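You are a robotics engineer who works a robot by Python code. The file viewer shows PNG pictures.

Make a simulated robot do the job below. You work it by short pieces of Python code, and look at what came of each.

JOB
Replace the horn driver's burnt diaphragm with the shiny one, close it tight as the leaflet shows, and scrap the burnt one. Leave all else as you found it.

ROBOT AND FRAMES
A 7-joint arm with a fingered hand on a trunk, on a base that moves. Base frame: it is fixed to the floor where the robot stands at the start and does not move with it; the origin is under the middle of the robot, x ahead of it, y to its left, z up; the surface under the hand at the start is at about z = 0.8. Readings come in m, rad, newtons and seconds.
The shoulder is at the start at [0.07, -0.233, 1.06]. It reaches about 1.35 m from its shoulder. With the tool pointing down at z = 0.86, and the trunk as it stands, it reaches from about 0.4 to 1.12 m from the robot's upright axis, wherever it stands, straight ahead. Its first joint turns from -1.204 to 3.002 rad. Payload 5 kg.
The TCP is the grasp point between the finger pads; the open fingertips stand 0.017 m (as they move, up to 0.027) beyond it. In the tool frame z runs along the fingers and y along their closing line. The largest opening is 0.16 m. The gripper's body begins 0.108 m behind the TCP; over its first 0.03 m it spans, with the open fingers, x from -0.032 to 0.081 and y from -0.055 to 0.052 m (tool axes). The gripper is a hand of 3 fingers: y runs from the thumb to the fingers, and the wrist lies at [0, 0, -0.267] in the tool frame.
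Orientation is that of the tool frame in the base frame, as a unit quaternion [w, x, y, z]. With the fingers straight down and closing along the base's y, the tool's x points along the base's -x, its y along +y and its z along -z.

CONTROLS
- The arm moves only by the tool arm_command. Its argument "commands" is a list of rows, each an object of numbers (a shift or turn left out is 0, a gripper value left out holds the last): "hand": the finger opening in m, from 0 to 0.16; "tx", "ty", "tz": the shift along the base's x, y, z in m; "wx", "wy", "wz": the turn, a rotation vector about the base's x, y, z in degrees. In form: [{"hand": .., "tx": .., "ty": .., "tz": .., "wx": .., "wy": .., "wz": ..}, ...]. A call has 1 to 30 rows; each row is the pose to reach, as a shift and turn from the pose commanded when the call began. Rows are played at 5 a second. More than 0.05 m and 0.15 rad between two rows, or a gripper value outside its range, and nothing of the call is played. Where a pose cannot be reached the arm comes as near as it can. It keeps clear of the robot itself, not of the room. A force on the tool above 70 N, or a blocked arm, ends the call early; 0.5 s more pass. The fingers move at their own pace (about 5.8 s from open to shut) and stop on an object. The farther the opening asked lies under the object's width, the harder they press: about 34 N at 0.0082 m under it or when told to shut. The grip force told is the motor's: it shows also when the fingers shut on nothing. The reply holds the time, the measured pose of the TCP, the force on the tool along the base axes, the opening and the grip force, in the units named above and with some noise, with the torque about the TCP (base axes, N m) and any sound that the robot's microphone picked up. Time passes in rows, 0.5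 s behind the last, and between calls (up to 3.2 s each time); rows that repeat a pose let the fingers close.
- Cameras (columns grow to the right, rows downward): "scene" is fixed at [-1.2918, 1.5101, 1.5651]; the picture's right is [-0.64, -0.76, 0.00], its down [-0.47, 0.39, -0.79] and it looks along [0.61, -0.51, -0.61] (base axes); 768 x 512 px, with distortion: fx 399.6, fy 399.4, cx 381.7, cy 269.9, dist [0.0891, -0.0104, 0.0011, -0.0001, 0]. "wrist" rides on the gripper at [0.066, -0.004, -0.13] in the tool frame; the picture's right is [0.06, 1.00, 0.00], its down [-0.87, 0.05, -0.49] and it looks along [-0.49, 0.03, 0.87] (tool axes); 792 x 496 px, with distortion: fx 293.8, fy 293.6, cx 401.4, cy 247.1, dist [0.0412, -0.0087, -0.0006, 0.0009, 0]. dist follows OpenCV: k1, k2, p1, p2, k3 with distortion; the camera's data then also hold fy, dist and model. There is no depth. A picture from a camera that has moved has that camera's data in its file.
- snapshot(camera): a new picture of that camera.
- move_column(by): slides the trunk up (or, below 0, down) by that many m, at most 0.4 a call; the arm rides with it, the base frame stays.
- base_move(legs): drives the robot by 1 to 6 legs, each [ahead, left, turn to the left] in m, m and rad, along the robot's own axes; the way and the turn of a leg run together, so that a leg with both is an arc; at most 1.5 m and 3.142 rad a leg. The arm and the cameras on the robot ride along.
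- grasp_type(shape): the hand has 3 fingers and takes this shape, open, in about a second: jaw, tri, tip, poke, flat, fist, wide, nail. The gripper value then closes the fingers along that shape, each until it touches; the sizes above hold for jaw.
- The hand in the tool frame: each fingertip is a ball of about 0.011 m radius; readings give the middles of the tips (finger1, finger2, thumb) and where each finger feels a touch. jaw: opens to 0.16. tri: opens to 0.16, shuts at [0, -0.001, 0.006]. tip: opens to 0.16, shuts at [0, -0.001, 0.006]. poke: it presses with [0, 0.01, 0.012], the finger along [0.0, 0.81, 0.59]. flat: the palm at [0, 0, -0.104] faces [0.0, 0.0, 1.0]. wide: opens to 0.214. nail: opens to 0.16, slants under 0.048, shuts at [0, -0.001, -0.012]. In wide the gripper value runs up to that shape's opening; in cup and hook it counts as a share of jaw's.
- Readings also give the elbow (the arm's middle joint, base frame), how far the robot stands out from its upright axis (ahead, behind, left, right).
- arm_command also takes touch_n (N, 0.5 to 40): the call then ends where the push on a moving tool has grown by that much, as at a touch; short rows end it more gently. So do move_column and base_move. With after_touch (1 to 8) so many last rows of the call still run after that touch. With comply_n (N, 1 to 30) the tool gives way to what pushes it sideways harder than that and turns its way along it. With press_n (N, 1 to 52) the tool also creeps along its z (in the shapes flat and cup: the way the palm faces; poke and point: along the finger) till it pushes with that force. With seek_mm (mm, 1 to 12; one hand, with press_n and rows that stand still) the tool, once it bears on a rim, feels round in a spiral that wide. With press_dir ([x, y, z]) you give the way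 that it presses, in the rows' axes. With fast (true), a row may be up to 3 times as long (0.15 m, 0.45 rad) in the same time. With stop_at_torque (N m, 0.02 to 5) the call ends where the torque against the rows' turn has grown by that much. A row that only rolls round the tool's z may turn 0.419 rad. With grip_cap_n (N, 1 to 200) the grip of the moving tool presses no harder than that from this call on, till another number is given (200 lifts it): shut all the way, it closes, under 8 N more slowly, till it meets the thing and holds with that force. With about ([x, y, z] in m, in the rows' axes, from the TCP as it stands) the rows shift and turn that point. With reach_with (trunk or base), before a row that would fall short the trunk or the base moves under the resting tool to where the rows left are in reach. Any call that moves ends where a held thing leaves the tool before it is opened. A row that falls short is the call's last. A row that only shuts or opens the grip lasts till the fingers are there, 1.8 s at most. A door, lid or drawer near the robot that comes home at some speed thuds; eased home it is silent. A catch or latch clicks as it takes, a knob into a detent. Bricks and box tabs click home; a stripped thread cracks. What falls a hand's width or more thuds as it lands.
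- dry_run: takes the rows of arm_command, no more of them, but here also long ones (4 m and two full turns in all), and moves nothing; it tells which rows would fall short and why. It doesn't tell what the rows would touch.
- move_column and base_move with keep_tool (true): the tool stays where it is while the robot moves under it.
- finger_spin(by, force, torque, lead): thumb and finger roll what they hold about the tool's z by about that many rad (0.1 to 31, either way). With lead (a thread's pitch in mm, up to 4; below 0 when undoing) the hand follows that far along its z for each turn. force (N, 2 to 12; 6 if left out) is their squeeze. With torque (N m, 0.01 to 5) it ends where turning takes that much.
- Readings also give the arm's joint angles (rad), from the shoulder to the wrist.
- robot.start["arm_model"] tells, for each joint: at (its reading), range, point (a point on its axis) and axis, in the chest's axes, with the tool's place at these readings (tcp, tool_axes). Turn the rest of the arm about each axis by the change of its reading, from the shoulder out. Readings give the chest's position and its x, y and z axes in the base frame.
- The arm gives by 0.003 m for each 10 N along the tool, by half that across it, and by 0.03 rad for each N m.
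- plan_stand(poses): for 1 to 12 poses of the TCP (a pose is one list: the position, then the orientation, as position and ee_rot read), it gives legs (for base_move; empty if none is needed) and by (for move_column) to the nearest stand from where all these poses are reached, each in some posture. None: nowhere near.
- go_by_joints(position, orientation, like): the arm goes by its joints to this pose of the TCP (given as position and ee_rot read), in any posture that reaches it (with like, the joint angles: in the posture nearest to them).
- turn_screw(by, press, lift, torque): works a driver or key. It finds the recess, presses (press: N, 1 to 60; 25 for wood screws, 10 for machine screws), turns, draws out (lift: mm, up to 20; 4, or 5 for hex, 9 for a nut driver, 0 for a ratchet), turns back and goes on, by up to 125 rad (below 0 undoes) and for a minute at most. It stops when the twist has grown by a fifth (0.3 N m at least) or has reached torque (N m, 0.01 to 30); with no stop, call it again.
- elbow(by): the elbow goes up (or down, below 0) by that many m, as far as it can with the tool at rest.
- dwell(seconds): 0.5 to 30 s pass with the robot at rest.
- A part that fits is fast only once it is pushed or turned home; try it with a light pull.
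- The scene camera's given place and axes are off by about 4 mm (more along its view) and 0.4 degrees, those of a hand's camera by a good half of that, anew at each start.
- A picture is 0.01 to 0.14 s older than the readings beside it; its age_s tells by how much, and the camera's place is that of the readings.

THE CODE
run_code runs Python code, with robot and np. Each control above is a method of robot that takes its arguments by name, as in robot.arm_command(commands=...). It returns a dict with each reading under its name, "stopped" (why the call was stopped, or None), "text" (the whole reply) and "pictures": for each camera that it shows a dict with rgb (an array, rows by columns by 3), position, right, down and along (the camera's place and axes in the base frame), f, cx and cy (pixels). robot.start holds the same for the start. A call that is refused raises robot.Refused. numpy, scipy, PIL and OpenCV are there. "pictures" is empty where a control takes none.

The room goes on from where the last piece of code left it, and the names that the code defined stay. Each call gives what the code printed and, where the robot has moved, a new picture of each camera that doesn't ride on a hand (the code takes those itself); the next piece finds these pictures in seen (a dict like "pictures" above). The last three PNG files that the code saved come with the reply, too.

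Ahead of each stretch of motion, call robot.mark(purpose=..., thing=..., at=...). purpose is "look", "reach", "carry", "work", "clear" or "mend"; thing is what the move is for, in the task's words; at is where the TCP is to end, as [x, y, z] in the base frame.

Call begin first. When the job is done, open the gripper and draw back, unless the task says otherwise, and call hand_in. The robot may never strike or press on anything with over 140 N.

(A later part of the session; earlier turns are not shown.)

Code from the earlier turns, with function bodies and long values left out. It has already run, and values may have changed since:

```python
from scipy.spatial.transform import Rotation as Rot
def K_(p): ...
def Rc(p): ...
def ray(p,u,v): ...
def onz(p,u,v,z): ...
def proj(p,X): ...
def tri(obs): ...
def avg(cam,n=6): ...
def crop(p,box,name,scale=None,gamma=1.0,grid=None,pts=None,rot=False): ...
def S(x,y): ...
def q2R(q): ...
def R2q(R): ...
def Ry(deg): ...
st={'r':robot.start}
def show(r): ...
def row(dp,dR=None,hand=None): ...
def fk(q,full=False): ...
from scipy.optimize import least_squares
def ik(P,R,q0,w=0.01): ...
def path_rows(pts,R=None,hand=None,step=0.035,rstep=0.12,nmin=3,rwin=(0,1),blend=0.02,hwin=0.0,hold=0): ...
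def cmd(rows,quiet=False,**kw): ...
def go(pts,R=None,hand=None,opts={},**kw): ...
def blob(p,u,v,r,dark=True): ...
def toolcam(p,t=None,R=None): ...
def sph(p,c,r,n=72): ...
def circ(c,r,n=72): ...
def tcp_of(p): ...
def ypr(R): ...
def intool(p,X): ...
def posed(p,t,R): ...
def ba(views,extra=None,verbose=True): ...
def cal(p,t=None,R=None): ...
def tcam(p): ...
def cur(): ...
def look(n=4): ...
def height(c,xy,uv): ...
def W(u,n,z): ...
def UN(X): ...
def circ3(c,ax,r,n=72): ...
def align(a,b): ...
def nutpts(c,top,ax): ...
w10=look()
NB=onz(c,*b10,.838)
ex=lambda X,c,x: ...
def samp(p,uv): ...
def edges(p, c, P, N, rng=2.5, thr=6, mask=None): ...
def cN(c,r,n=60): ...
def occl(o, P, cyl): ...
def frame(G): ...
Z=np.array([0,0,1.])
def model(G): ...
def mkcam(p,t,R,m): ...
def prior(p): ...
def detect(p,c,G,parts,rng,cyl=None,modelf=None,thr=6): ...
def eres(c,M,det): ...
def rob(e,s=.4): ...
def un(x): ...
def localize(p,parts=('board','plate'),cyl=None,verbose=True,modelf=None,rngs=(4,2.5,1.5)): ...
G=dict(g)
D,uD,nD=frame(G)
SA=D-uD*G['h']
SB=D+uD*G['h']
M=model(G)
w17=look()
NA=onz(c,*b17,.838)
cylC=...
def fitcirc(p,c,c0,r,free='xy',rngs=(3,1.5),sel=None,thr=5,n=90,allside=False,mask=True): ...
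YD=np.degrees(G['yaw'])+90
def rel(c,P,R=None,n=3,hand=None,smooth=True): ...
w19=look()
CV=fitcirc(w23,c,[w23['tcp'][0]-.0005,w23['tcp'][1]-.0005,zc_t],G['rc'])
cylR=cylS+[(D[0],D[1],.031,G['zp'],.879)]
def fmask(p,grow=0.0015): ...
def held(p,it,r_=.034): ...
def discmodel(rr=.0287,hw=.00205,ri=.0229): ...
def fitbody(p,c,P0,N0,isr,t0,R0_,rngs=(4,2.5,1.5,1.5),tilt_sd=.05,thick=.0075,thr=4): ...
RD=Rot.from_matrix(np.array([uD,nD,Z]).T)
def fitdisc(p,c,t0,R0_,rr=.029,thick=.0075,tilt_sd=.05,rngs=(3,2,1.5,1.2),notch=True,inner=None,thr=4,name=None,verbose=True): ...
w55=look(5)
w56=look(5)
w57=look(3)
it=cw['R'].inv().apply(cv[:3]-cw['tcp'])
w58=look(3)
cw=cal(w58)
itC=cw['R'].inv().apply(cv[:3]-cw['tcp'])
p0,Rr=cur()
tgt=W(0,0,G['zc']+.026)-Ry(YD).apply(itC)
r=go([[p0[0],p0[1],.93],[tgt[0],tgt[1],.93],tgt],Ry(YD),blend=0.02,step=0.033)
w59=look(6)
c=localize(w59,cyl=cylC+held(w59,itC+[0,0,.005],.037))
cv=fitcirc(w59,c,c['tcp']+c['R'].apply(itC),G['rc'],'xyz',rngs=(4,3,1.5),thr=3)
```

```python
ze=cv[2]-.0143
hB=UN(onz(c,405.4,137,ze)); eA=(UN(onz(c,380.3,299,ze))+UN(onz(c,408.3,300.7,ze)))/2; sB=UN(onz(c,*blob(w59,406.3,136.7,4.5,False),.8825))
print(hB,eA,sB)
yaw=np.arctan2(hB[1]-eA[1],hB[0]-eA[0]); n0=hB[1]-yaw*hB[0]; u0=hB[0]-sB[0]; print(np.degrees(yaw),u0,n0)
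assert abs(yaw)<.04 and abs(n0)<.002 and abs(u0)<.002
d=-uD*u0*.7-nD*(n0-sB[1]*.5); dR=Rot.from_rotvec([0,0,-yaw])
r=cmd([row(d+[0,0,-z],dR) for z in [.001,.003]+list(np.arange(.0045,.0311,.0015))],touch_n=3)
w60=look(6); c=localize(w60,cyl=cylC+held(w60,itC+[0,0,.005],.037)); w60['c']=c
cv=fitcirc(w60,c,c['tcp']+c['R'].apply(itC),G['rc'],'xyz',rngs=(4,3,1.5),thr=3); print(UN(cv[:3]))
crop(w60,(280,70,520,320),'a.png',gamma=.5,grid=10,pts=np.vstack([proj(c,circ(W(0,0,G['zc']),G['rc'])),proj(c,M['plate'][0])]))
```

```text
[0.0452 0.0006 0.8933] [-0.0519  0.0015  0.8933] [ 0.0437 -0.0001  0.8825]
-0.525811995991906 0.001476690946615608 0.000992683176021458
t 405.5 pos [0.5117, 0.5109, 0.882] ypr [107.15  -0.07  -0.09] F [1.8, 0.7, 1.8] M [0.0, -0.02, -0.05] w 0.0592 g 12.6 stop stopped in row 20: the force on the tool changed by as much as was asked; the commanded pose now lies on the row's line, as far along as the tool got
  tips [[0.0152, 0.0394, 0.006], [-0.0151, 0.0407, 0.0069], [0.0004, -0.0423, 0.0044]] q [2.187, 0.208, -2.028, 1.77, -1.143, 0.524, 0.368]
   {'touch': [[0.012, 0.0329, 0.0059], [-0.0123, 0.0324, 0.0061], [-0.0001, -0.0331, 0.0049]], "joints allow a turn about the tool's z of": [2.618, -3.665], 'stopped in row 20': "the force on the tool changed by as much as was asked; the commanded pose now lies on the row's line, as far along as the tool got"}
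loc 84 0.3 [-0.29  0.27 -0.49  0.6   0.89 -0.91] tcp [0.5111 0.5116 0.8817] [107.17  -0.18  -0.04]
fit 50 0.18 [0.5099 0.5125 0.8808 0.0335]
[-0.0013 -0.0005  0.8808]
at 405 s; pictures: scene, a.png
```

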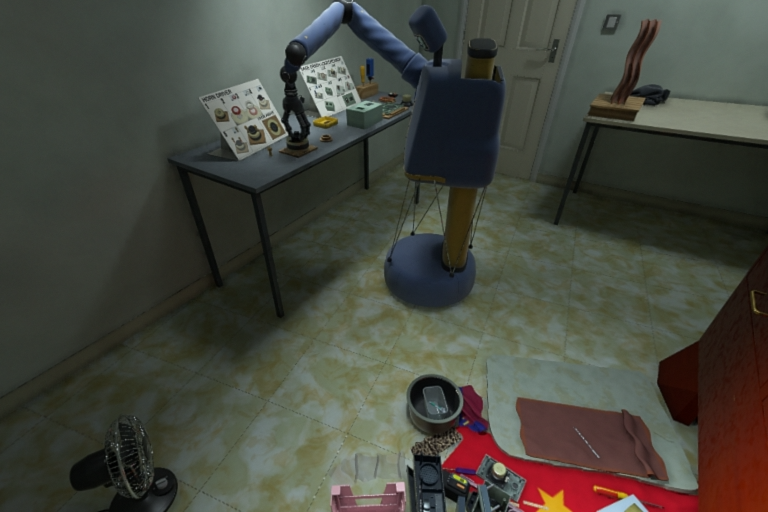

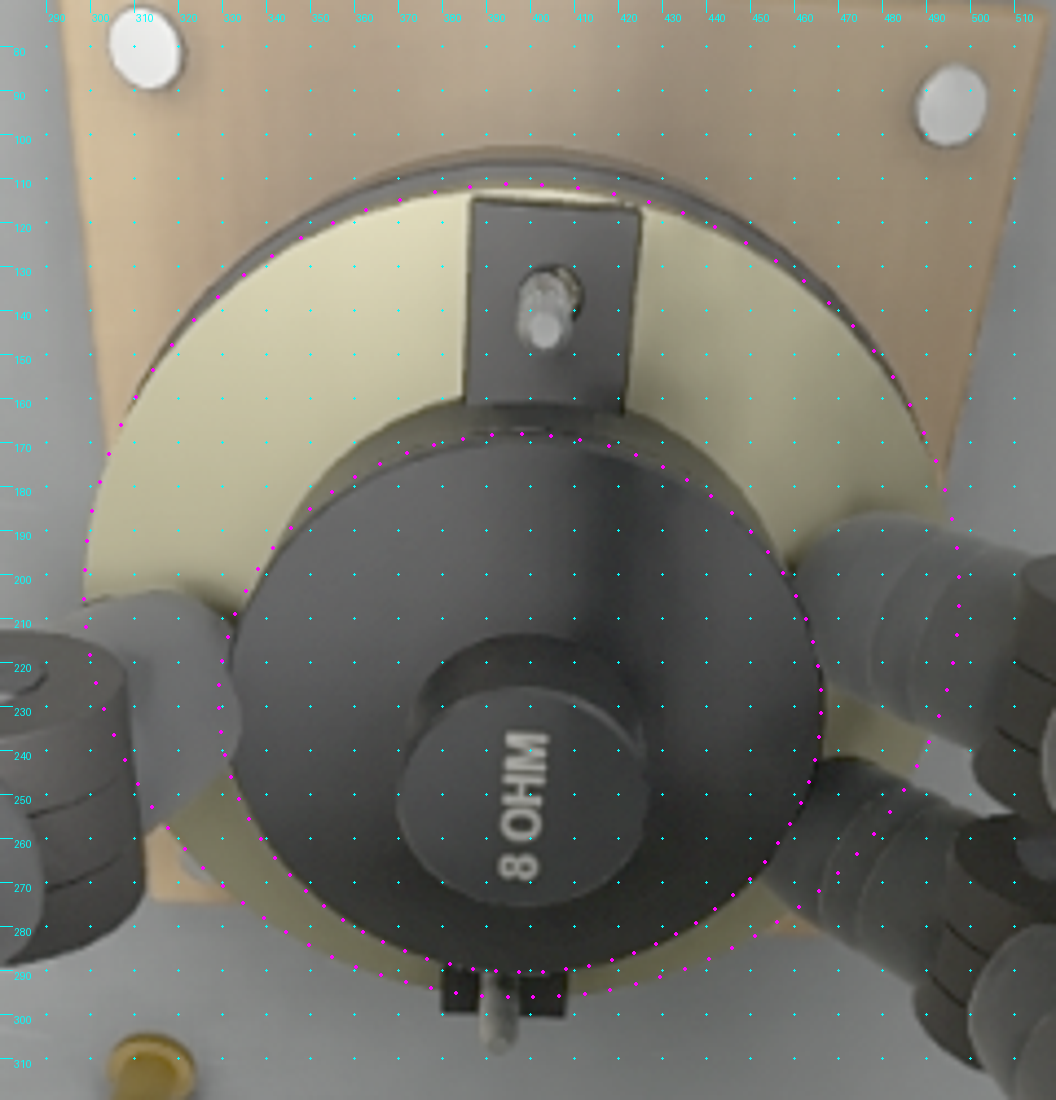

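```python
robot.mark(purpose='clear',thing='cover of the horn driver',at=[D[0],D[1],0.93])
r=cmd([row([0,0,0],hand=.078)],quiet=True)
w61=look(4); c=localize(w61,cyl=cylC); cv=fitcirc(w61,c,W(0,0,G['zc']),G['rc'],'xyz',rngs=(4,3,1.5),thr=3); print(UN(cv[:3]))
cv=fitcirc(w19,w19['c'],W(0,0,G['zc']),G['rc'],'xyz',rngs=(4,3,1.5),thr=3); print('before',UN(cv[:3]))
robot.mark(purpose='reach',thing='left thumb nut',at=[NA[0],NA[1],0.837])
p0,Rr=cur()
r=go([[p0[0],p0[1],.94],[NA[0],NA[1],.94],[NA[0],NA[1],.858]],Ry(197),hand=.036,hwin=.2,rwin=(.2,.9),blend=0.025,step=0.035,rstep=0.14)
def nutfit(p,c,guess,r_=.0105):
    b=blob(p,*proj(c,guess)[0],8); t=onz(c,*b,guess[2]); return b,t
w62=look(4); cw=cal(w62); b,t=nutfit(w62,cw,NA); print(b,t)
v=fitcirc(w62,cw,t,.0105,'xyz',rngs=(2,1.5),n=60)
crop(w62,(340,160,460,275),'a.png',gamma=0.6,grid=10,pts=nutpts(cw,t,[0,0,-1]))
```

```text
loc 92 0.29 [-0.35  0.2  -0.45  0.92  0.65 -1.09] tcp [0.5108 0.5114 0.8814] [107.2   -0.19  -0.04]
fit 66 0.11 [0.5101 0.5113 0.8822 0.0335]
[-0.0001 -0.0005  0.8822]
fit 74 0.21 [0.5102 0.5113 0.8817 0.0335]
before [ 0.     -0.0005  0.8817]
t 411.7 pos [0.5428, 0.652, 0.8582] ypr [-162.86   -0.24    0.08] F [-0.1, -0.3, -0.2] M [-0.03, -0.02, 0.01] w 0.0357 g 0.0 stop None
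  tips [[0.015, 0.0283, 0.0059], [-0.0145, 0.0293, 0.0059], [0.0006, -0.0298, 0.0057]] q [2.18, -0.066, -2.26, 1.384, -0.949, 0.724, -1.274]
   {"joints allow a turn about the tool's z of": [4.538, -1.92]}
(np.float64(397.56302649716656), np.float64(218.60981773625366)) [0.5424 0.6521 0.838 ]
fit 49 0.06 [0.5425 0.6522 0.8379 0.0105]
at 412 s; pictures: scene, a.png
```

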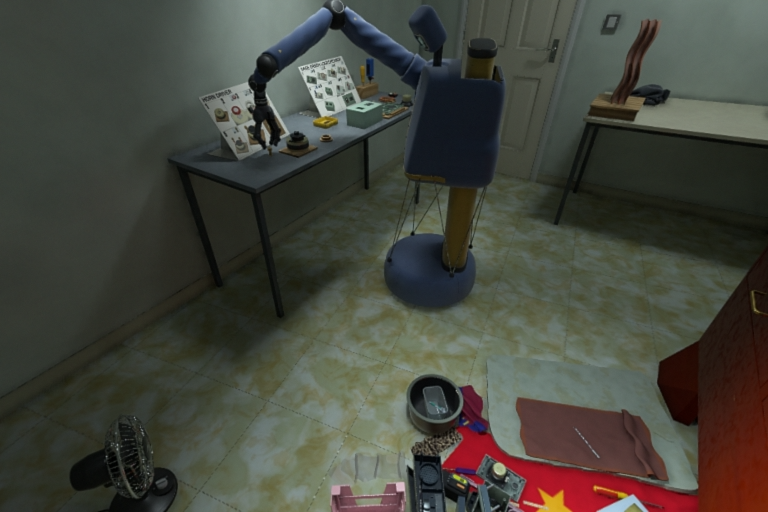

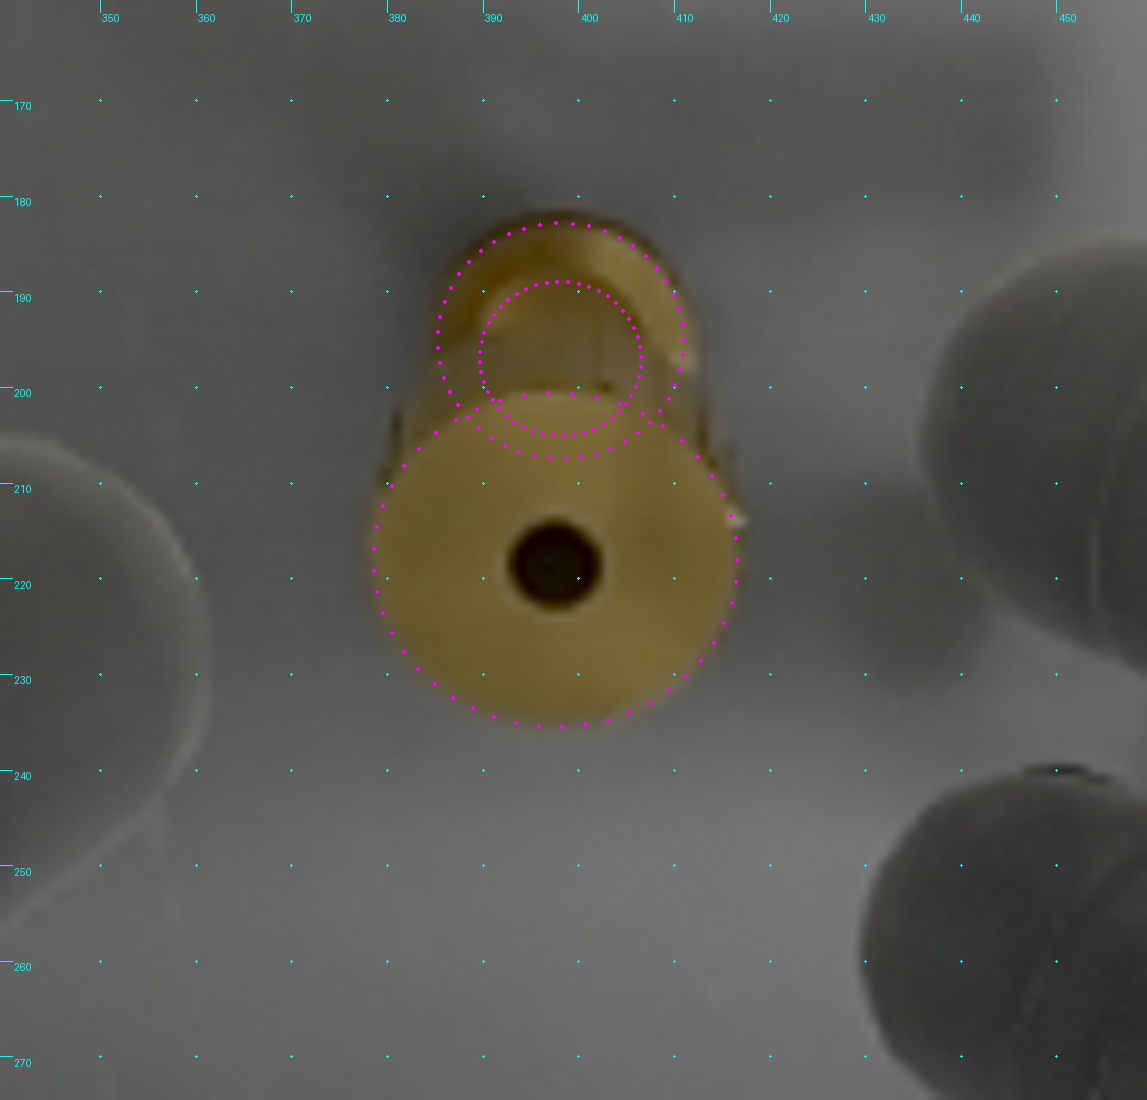

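```python
def picknut(cw,t,Rg):
    want=np.array([0,.0028,-.0005])
    r=cmd(rel(cw,t-Rg.apply(want),Rg,4),quiet=True)
    p=look(3); c=cal(p); b,t2=nutfit(p,c,t); v=fitcirc(p,c,t2,.0105,'xyz',rngs=(2,1.5),n=60)
    it=c['R'].inv().apply(t2-c['tcp']); print(it,c['R'].inv().apply(v[:3]-c['tcp']))
    e=it-want; assert np.linalg.norm(e)<.003
    d=c['R'].apply(e) if np.linalg.norm(e)>.0008 else np.zeros(3)
    return cmd([row(d,hand=.03),row(d,hand=0),row(d,hand=0)],grip_cap_n=8)
r=picknut(cw,t,Ry(197))
w63=look(4); t63=tcam(w63); b=blob(w63,*proj(t63,[0,.003,-.0005])[0],8); top=onz(t63,*b,-.0005); print(b,top)
crop(w63,(340,170,460,275),'a.png',gamma=0.6,grid=10,pts=nutpts(t63,top,w63['R'].inv().apply([0,0,-1])))
```

```text
fit 51 0.09 [0.5427 0.6531 0.8387 0.0105]
[0.0003 0.0028 0.0002] [ 0.0008  0.0028 -0.0005]
t 415.0 pos [0.5426, 0.656, 0.8384] ypr [-163.45    0.03   -0.23] F [-0.6, 0.3, -0.3] M [0.01, -0.01, -0.01] w 0.0084 g 5.5 stop None
  tips [[0.0146, 0.015, 0.0077], [-0.0153, 0.0133, 0.0074], [0.0004, -0.0166, 0.0059]] q [2.155, -0.066, -2.258, 1.389, -0.941, 0.689, -1.255]
   {'mean force': [0.06, -0.11, 0.07], 'touch': [[0.0091, 0.0074, 0.0075], [-0.0091, 0.0079, 0.0065], [0.0003, -0.0062, 0.0048]], "joints allow a turn about the tool's z of": [4.363, -1.92]}
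(np.float64(404.60436973662655), np.float64(236.16762953590094)) [ 0.0004  0.0038 -0.0005]
at 415 s; pictures: scene, a.png
```

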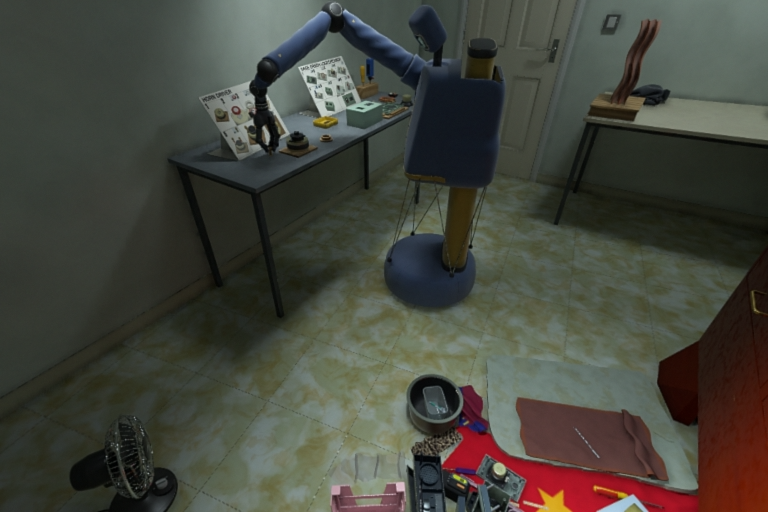

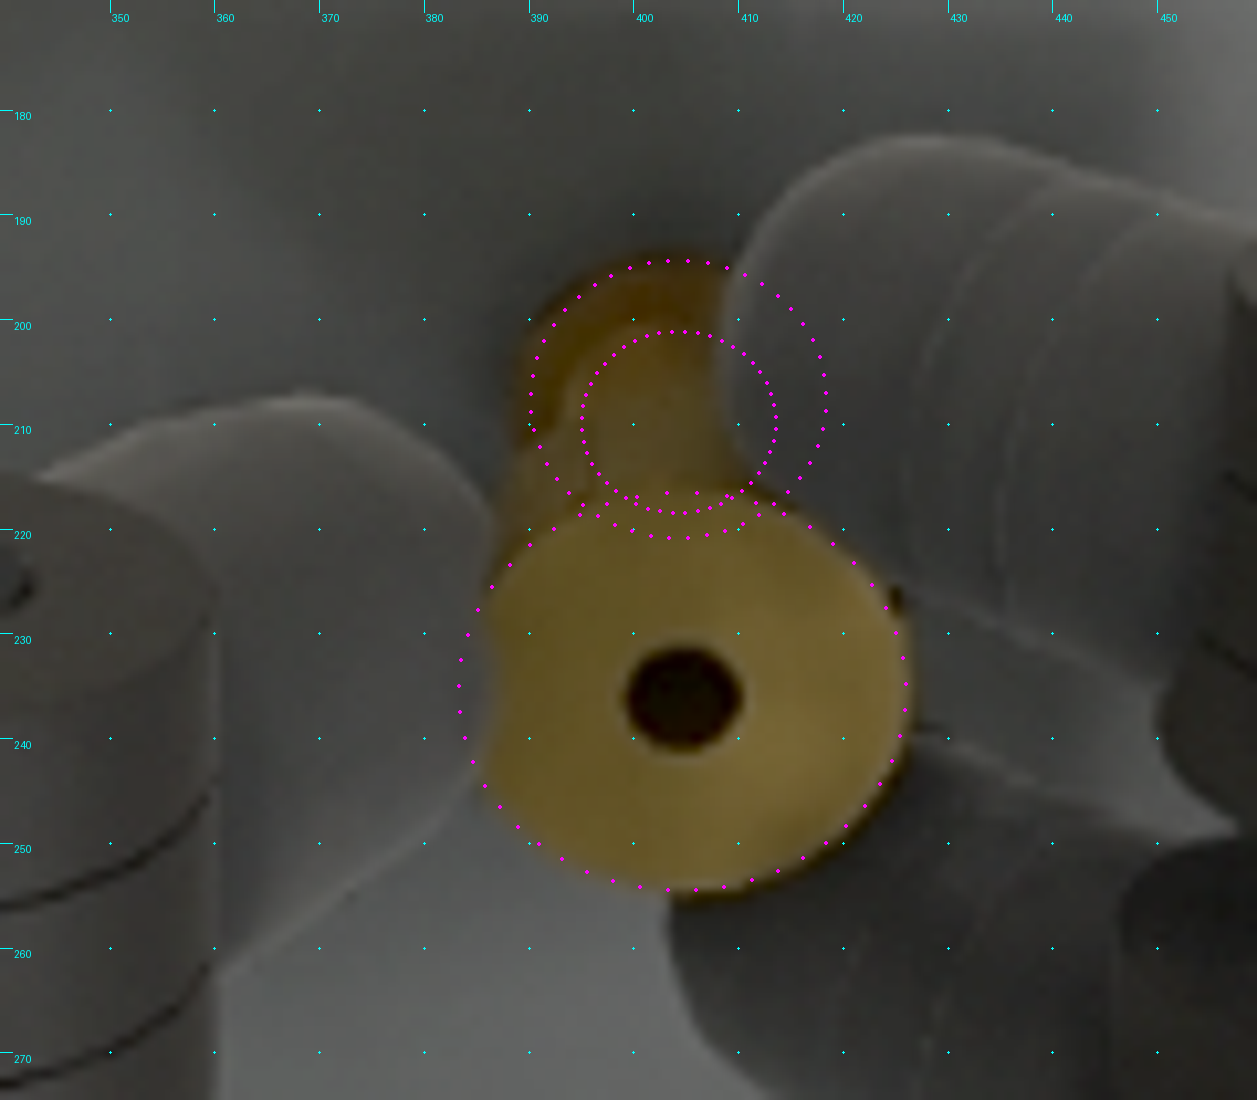

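```python
LN=.038
def footfit(p,c,top,free='xy',r0=.009,name=None):
    # silhouette of the foot's lower edge on the side toward the camera
    f0=top-Z*LN; o=c['position']; h=(o-f0)*[1,1,0]; h/=np.linalg.norm(h)
    q=dict(p); rgb=p['rgb'].astype(float); chrom=(rgb[...,0]-rgb[...,2])/(rgb.sum(2)+30)
    v=np.r_[f0,r0]; idx=['xyzr'.index(k) for k in free]; mk=fmask(p,.001)
    for rng in(4,2.5,1.5):
        P,N=cN(v[:3],v[3],72); i,uv,n2=edges(p,c,P,N,rng,3,mk); ok=(N[i]@h)>-.05; i,uv,n2=i[ok],uv[ok],n2[ok]
        def ff(y):
            w=v.copy(); w[idx]=y; return ((proj(c,cN(w[:3],w[3],72)[0][i])-uv)*n2).sum(1)
        v[idx]=least_squares(lambda y:rob(ff(y),.6),v[idx],x_scale=.001).x
    print(' foot',len(i),np.round(np.median(abs(ff(v[idx]))),2),'r',round(v[3],5),'foot-top in tool',c['R'].inv().apply(v[:3]-top))
    if name: crop(p,(340,165,460,275),name,gamma=.6,grid=10,pts=np.vstack([uv,proj(c,circ(top,.0105,40))]))
    return v
for p_,g_ in[(w10,NB),(w17,NA),(w62,NA)]:
    c_=cal(p_); b_,t_=nutfit(p_,c_,g_); footfit(p_,c_,t_,'r'); footfit(p_,c_,t_,'xy')
itN=top.copy()
robot.mark(purpose='carry',thing='left thumb nut',at=[SA[0],SA[1],0.909])
p0,Rr=cur(); Rt=Ry(287); tgt=SA+Z*.9255-Rt.apply(itN-[0,.0006,0])
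r=go([[p0[0],p0[1],.945],[tgt[0],tgt[1],.945],tgt],Rt,rwin=(.12,.9),blend=0.02,step=0.03,rstep=0.14)
w64=look(6); cylN=cylC+[(*SA[:2],.014,.87,.926)]
c=localize(w64,cyl=cylN); w64['c']=c
b,t=nutfit(w64,c,c['tcp']+c['R'].apply(itN)); v=fitcirc(w64,c,t,.0105,'xyz',rngs=(2,1.5),n=60,mask=False,sel=lambda P,N,uv:abs(N@c['R'].apply([1,0,0]))>.55)
ft=footfit(w64,c,t,name='a.png'); print('top',UN(t),'foot',UN(ft[:3]),UN(SA))
crop(w64,(280,90,520,340),'b.png',gamma=.6,pts=np.vstack([proj(c,M[k][0]) for k in('board','plate')]+[proj(c,[SA+Z*.8825,SB+Z*.8825])]))
```

```text
foot 37 0.31 r 0.00884 foot-top in tool [ 0.0002 -0.0023  0.0379]
 foot 37 0.36 r 0.009 foot-top in tool [ 0.     -0.0023  0.0379]
 foot 37 0.48 r 0.00872 foot-top in tool [0.0003 0.0001 0.038 ]
 foot 33 0.11 r 0.009 foot-top in tool [-0.0004  0.0002  0.038 ]
 foot 36 0.4 r 0.00892 foot-top in tool [ 0.0002 -0.      0.038 ]
 foot 36 0.41 r 0.009 foot-top in tool [ 0.0002 -0.0001  0.038 ]
t 419.8 pos [0.4943, 0.552, 0.9236] ypr [-72.75   0.3    0.21] F [0.8, 0.0, -0.2] M [-0.01, 0.01, 0.0] w 0.0072 g 8.1 stop None
  tips [[0.0146, 0.0136, 0.0072], [-0.0154, 0.0142, 0.0054], [0.0004, -0.0166, 0.0059]] q [2.414, 0.028, -2.299, 1.714, -0.766, 0.735, -2.635]
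   {'touch': [[0.009, 0.0082, 0.0068], [-0.0095, 0.0079, 0.0061], [0.0002, -0.0061, 0.0048]], "joints allow a turn about the tool's z of": [5.76, -0.524]}
loc 26 0.25 [ 0.44 -0.1   0.99 -0.03 -0.31  0.17] tcp [0.4945 0.5514 0.9247] [-72.73   0.17   0.07]
fit 36 0.18 [0.4976 0.553  0.9256 0.0105]
 foot 15 0.26 r 0.009 foot-top in tool [-0.0001 -0.0009  0.038 ]
top [-0.0436 -0.0003  0.9252] foot [-0.0436 -0.0012  0.8872] [-0.0439  0.      0.    ]
at 420 s; pictures: scene, a.png, b.png
```

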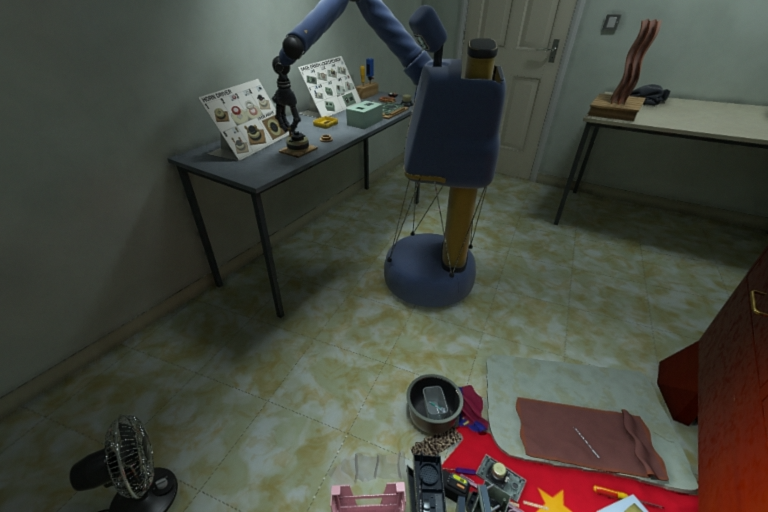

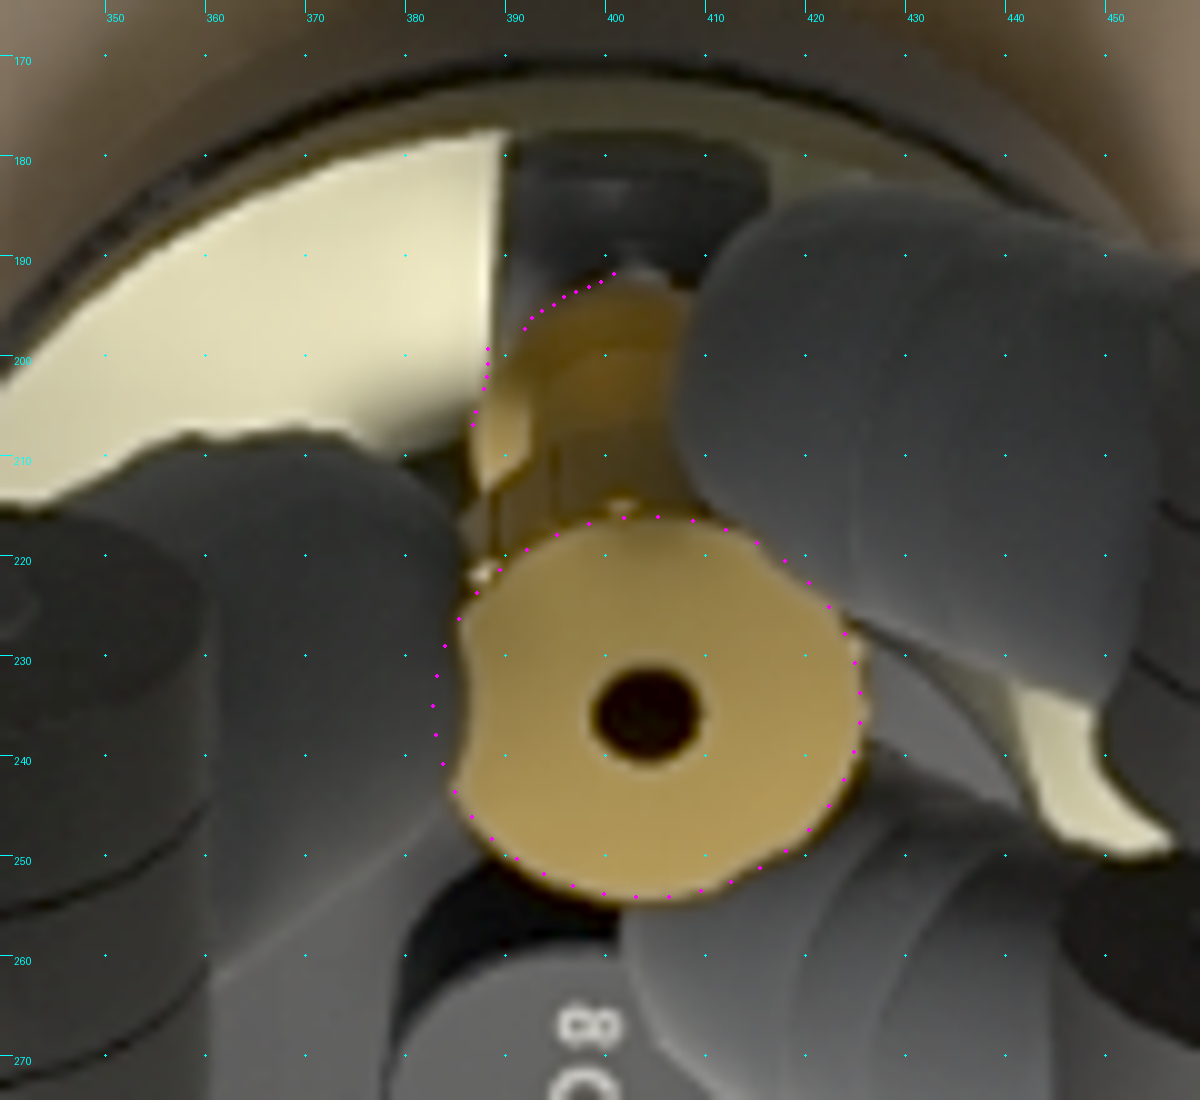

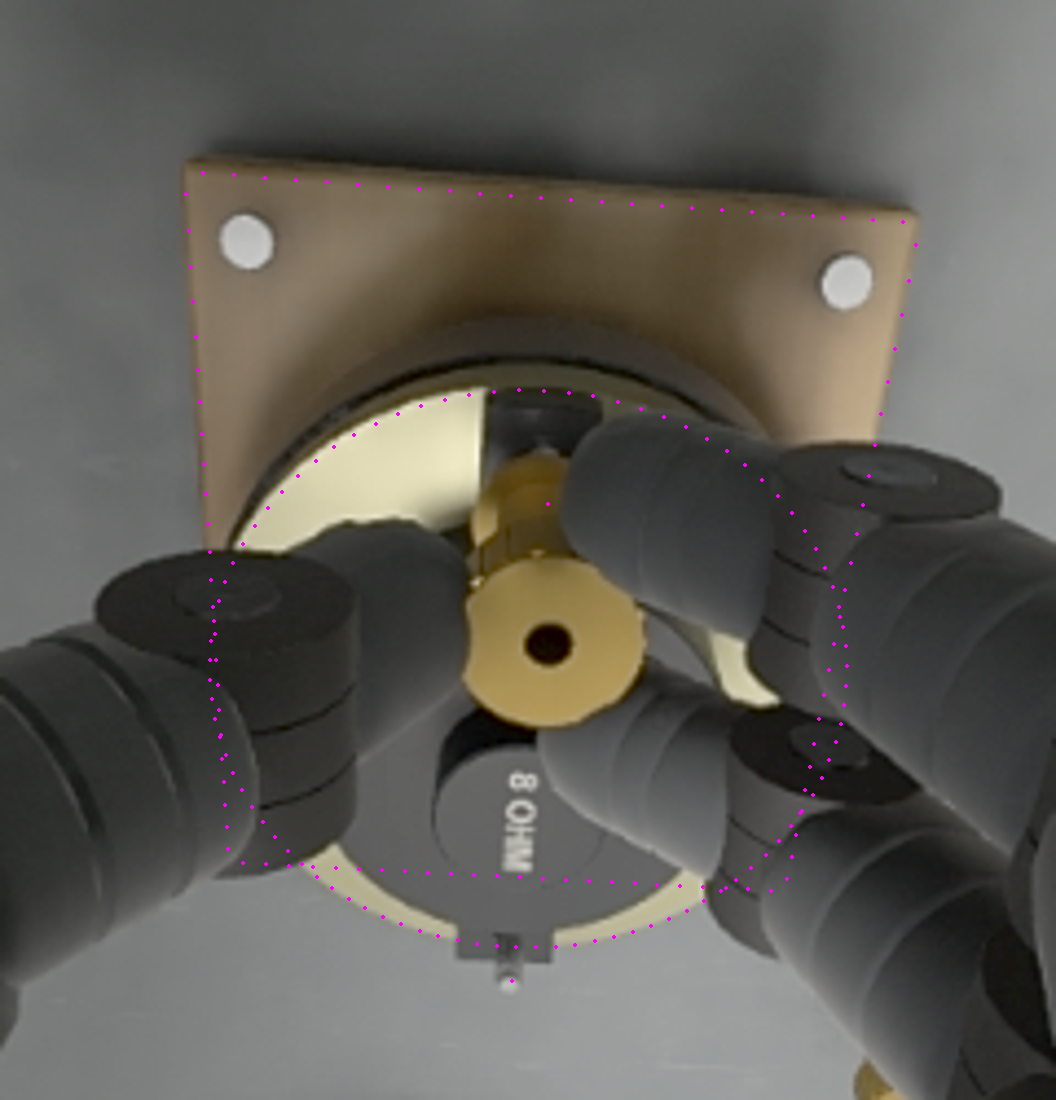

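```python
d=nD*.0009-uD*.0002
r=cmd([row(d+[0,0,-z]) for z in np.arange(.001,.0205,.00125)],touch_n=2.5)
def nutstate(S,name='a.png',guess=None):
    p=look(5); c=localize(p,cyl=cylC+[(*SA[:2],.014,.87,.912),(*SB[:2],.014,.87,.912)]); p['c']=c
    b,t=nutfit(p,c,c['tcp']+c['R'].apply(itN) if guess is None else guess)
    print('top',UN(t),'height on axis',height(c,S,np.array(b)),'in tool',c['R'].inv().apply(t-c['tcp']))
    crop(p,(280,130,520,330),name,gamma=.6,pts=np.vstack([proj(c,M['plate'][0]),nutpts(c,S+Z*G['zn'],[0,0,-1])[:96:2]]))
    return p,c,t
w65,c,t=nutstate(SA); ft=footfit(w65,c,t); print(UN(ft[:3]))
```

```text
t 423.3 pos [0.4948, 0.5522, 0.9069] ypr [-72.75   0.39   0.14] F [-2.1, 2.7, -1.4] M [0.0, -0.02, 0.06] w 0.0072 g 7.9 stop stopped in row 15: the force on the tool changed by as much as was asked; the commanded pose now lies on the row's line, as far along as the tool got
  tips [[0.0146, 0.0136, 0.0072], [-0.015, 0.0128, 0.0053], [0.0004, -0.0166, 0.0059]] q [2.395, 0.028, -2.302, 1.723, -0.759, 0.709, -2.628]
   {'touch': [[0.0091, 0.008, 0.0059], [-0.0094, 0.0073, 0.0066], [0.0, -0.0053, 0.0049]], "joints allow a turn about the tool's z of": [5.76, -0.524], 'stopped in row 15': "the force on the tool changed by as much as was asked; the commanded pose now lies on the row's line, as far along as the tool got"}
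loc 33 0.35 [ 0.11 -0.09  0.47  0.25  0.35  0.53] tcp [0.4948 0.5514 0.9084] [-72.67   0.28   0.14]
top [-0.0443 -0.0004  0.9089] height on axis (np.float64(0.9080659119337596), array([ 0.7176, -0.0198])) in tool [ 0.0013  0.0033 -0.0005]
 foot 17 0.24 r 0.009 foot-top in tool [-0.0003 -0.0007  0.038 ]
[-0.0442 -0.001   0.8709]
at 423 s; pictures: scene, a.png
```

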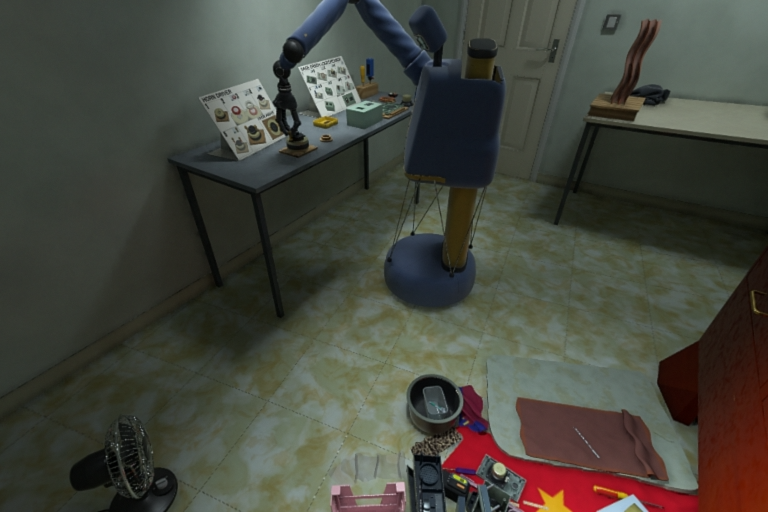

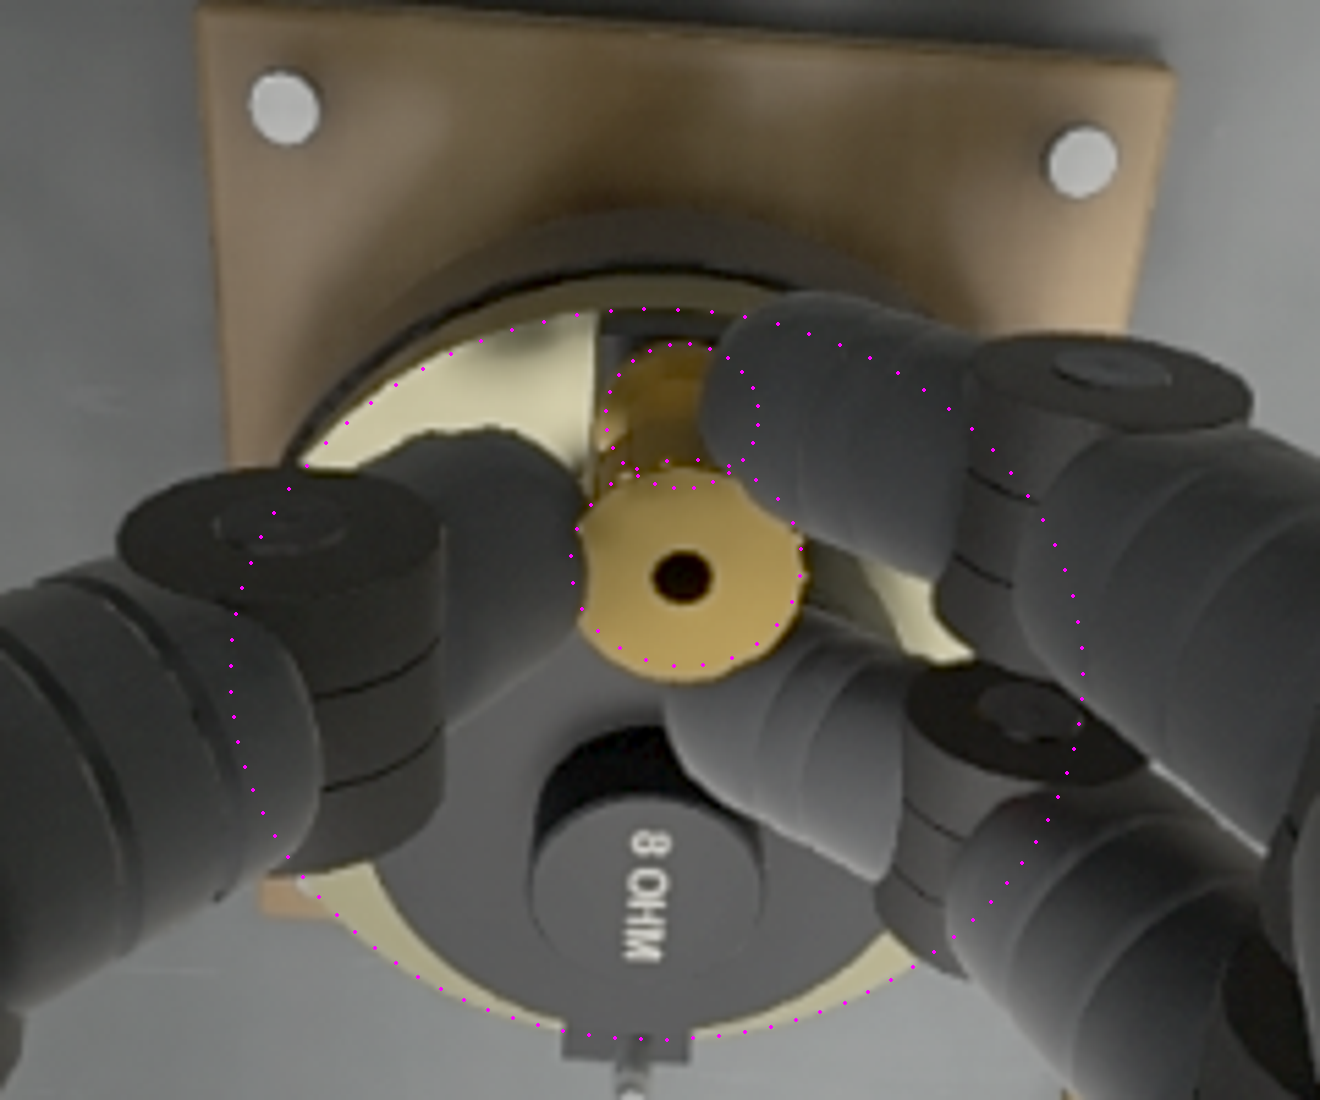

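```python
robot.mark(purpose='work',thing='left thumb nut',at=[SA[0],SA[1],0.906])
def rollrows(tot,d0=np.zeros(3),dz=0.,step=21.,hand=None):
    n=int(np.ceil(abs(tot)/step))+1; w=np.array([.5]+[1]*(n-2)+[.5]); s=np.cumsum(w)/w.sum()
    return [dict(row(d0+[0,0,dz*k],None,hand),wz=float(tot*k)) for k in s]
ab=c['R'].apply([.0004,.0035,0])
rows=rollrows(-320,np.array([-.0006,.001,-.0003]),-.0006,step=19)
try:
    r=cmd(rows,about=list(map(float,ab)),stop_at_torque=0.15)
except robot.Refused as e:
    print('refused',e)
    r=cmd(rows,about=list(map(float,ab)),stop_at_torque=0.15,fast=True)
w66,c,t=nutstate(SA)
```

```text
t 427.4 pos [0.4977, 0.5506, 0.9069] ypr [-32.77   0.58  -0.05] F [-1.6, 0.2, -1.6] M [0.01, 0.01, 0.01] w 0.0079 g 8.1 stop None
  tips [[0.0143, 0.0141, 0.0062], [-0.015, 0.0128, 0.0053], [0.0004, -0.0166, 0.0059]] q [2.136, 0.166, -1.923, 1.662, -1.26, 0.532, 2.756]
   {'touch': [[0.0093, 0.008, 0.0062], [-0.0093, 0.0064, 0.0051], [-0.0006, -0.0065, 0.0047]], "joints allow a turn about the tool's z of": [0.175, -6.109]}
loc 39 0.1 [ 0.29  0.08  0.32 -0.14  0.02  0.87] tcp [0.4976 0.5501 0.907 ] [-32.83   0.46  -0.18]
top [-0.0436  0.0006  0.9075] height on axis (np.float64(0.908738268094541), array([-0.6039,  0.0045])) in tool [ 0.0009  0.0033 -0.0005]
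at 427 s; pictures: scene, a.png
```

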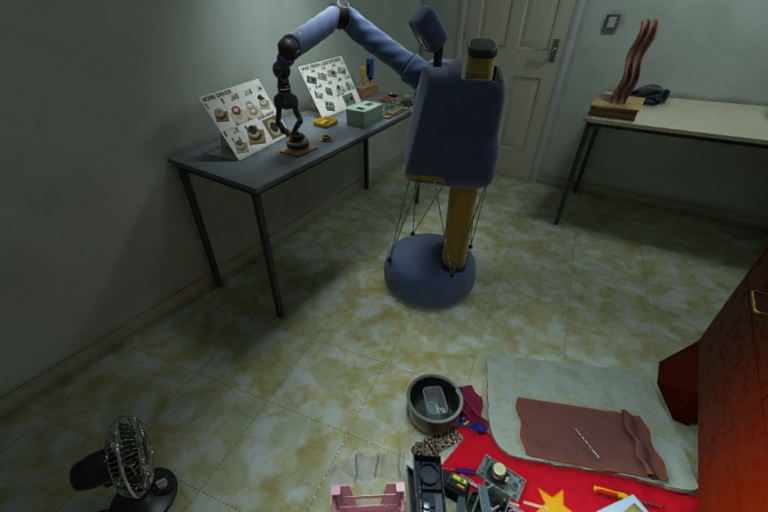

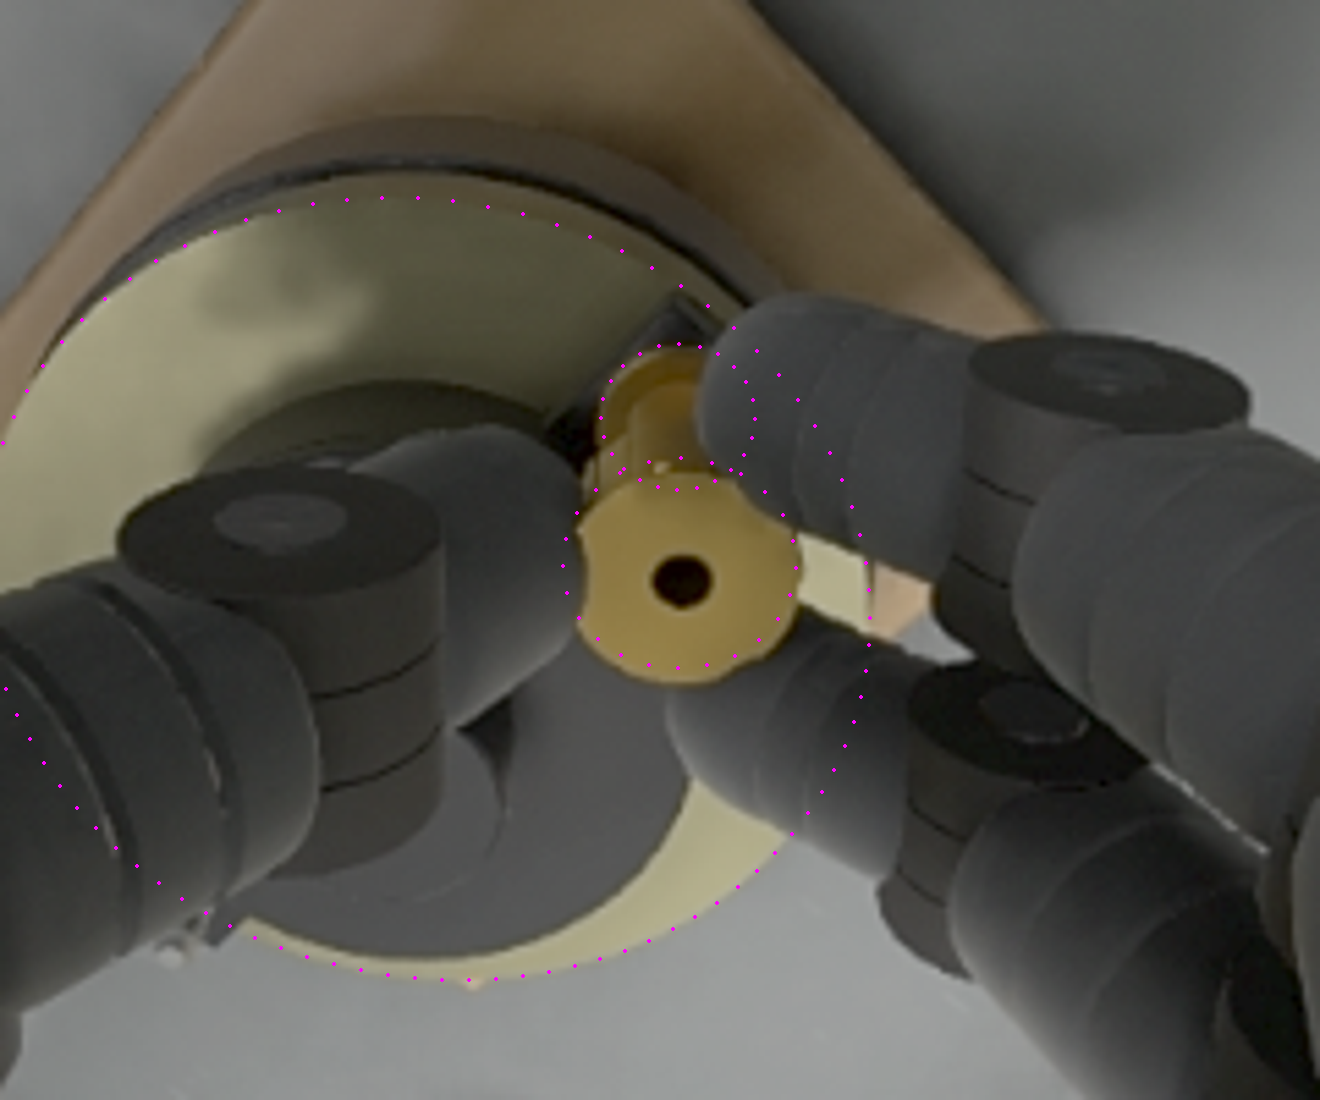

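```python
NT=np.array([.0005,.0034,0])
def windback(c,S,ztop,yaw_to=287.):
    y0=ypr(c['R'])[0]; q7=st['r']['joint angles'][6]
    yw=y0+360*round((107+np.degrees(.33-q7)-y0)/360); tot=yaw_to-yw
    ab=c['R'].apply(NT); d=np.array([S[0],S[1],ztop-.0002])-(c['tcp']+ab)
    tilt=Ry(y0)*c['R'].inv()
    n=int(np.ceil((tot-24)/22)); angs=np.r_[0,np.linspace(10,tot-14,n+1),tot-2,tot]; zs=np.r_[.006,[.012]*(n+1),.006,0]
    rows=[row([0,0,0],None,.027)]+[row(d+[0,0,z],Rot.from_euler('z',a,degrees=True)*tilt,.027) for a,z in zip(angs,zs)]
    return cmd(rows,about=list(map(float,ab)),quiet=True)
def stroke(S,ztop,cap=8,tq=.11,tot=-320):
    p=look(3); c=cal(p); b,t=nutfit(p,c,np.array([S[0],S[1],ztop])); it=c['R'].inv().apply(t-c['tcp']); print('nut in tool',it,'F',st['r']['force'])
    assert np.linalg.norm(it-NT)<.003
    e=(it-NT)*[1,1,0]; d=c['R'].apply(e) if np.linalg.norm(e)>.0008 else np.zeros(3)
    r=cmd([row(d,hand=0)]*2,grip_cap_n=cap,quiet=True); print('grip',r['width'],r['grip_force'],r.get('mean force'),r.get('touch'))
    return cmd(rollrows(tot,np.zeros(3),-.0007,step=19),about=list(map(float,c['R'].apply(NT))),stop_at_torque=tq)
zt=.9078
r=windback(c,SA,zt); assert r['stopped'] is None
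r=stroke(SA,zt); print([l for l in r['text'].split('\n') if 'sound' in l or 'heard' in l])
w67,c,t=nutstate(SA)
```

```text
Traceback (most recent call last):
  File "code73", line 18, in <module>
    r=windback(c,SA,zt); assert r['stopped'] is None
  File "code73", line 10, in windback
    return cmd(rows,about=list(map(float,ab)),quiet=True)
  File "code9", line 27, in cmd
    r=robot.arm_command(commands=rows,**kw); st['r']=r
Refused: row 3 steps farther than a row can; nothing moved
at 427 s; pictures: scene
```

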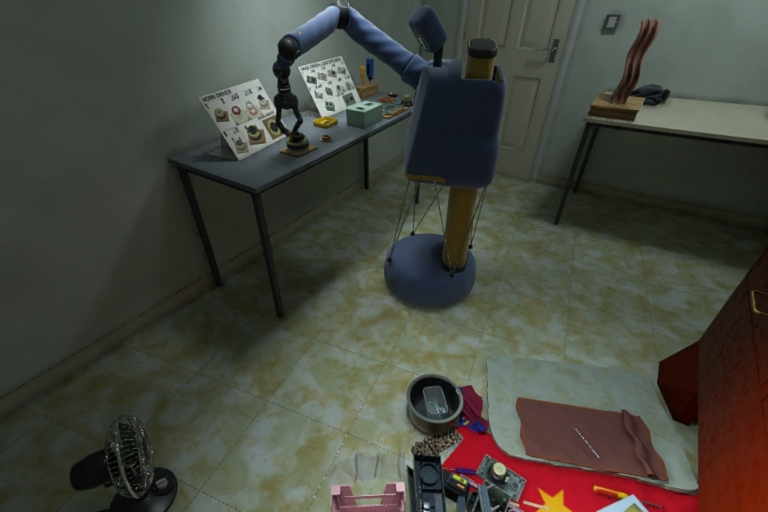

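```python
def windback(c,S,ztop,yaw_to=287.):
    y0=ypr(c['R'])[0]; q7=st['r']['joint angles'][6]
    yw=y0+360*round((107+np.degrees(.33-q7)-y0)/360); tot=yaw_to-yw
    ab=c['R'].apply(NT); d=np.array([S[0],S[1],ztop-.0002])-(c['tcp']+ab)
    tilt=Ry(y0)*c['R'].inv()
    n=int(np.ceil((tot-18)/21)); angs=np.r_[0,np.linspace(8,tot-10,n+1),tot-2,tot]; zs=np.r_[.006,[.012]*(n+1),.006,0]
    rows=[row([0,0,0],None,.027)]+[row(d+[0,0,z],Rot.from_euler('z',a,degrees=True)*tilt,.027) for a,z in zip(angs,zs)]
    return cmd(rows,about=list(map(float,ab)),quiet=True)
zt=.9078
r=windback(c,SA,zt); assert r['stopped'] is None
r=stroke(SA,zt)
w67,c,t=nutstate(SA)
```

```text
nut in tool [ 0.0011  0.0036 -0.0001] F [-0.5, 0.2, 0.2]
grip 0.0089 6.5 [-0.09, 0.06, -0.19] [[0.0089, 0.0094, 0.0068], [-0.0079, 0.0078, 0.0059], [-0.0009, -0.0063, 0.0051]]
t 438.5 pos [0.4957, 0.5504, 0.9067] ypr [-33.36  -0.26   0.32] F [2.3, -0.7, -1.2] M [0.0, -0.02, 0.01] w 0.0099 g 8.1 stop None
  tips [[0.0148, 0.0151, 0.0055], [-0.0155, 0.0147, 0.0048], [-0.0008, -0.015, 0.0051]] q [2.133, 0.159, -1.916, 1.663, -1.276, 0.518, 2.766]
   {'touch': [[0.0091, 0.008, 0.0053], [-0.009, 0.008, 0.0053], [0.0004, -0.0055, 0.0051]], "joints allow a turn about the tool's z of": [0.175, -6.109]}
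loc 46 0.12 [ 0.94  0.45  0.15 -0.04 -0.06  1.1 ] tcp [0.4969 0.5499 0.9069] [-33.21  -0.36   0.12]
top [-0.0441  0.0003  0.9074] height on axis (np.float64(0.9074309049276924), array([-0.7578,  0.0172])) in tool [ 0.001   0.0039 -0.0005]
at 438 s; pictures: scene, a.png
```

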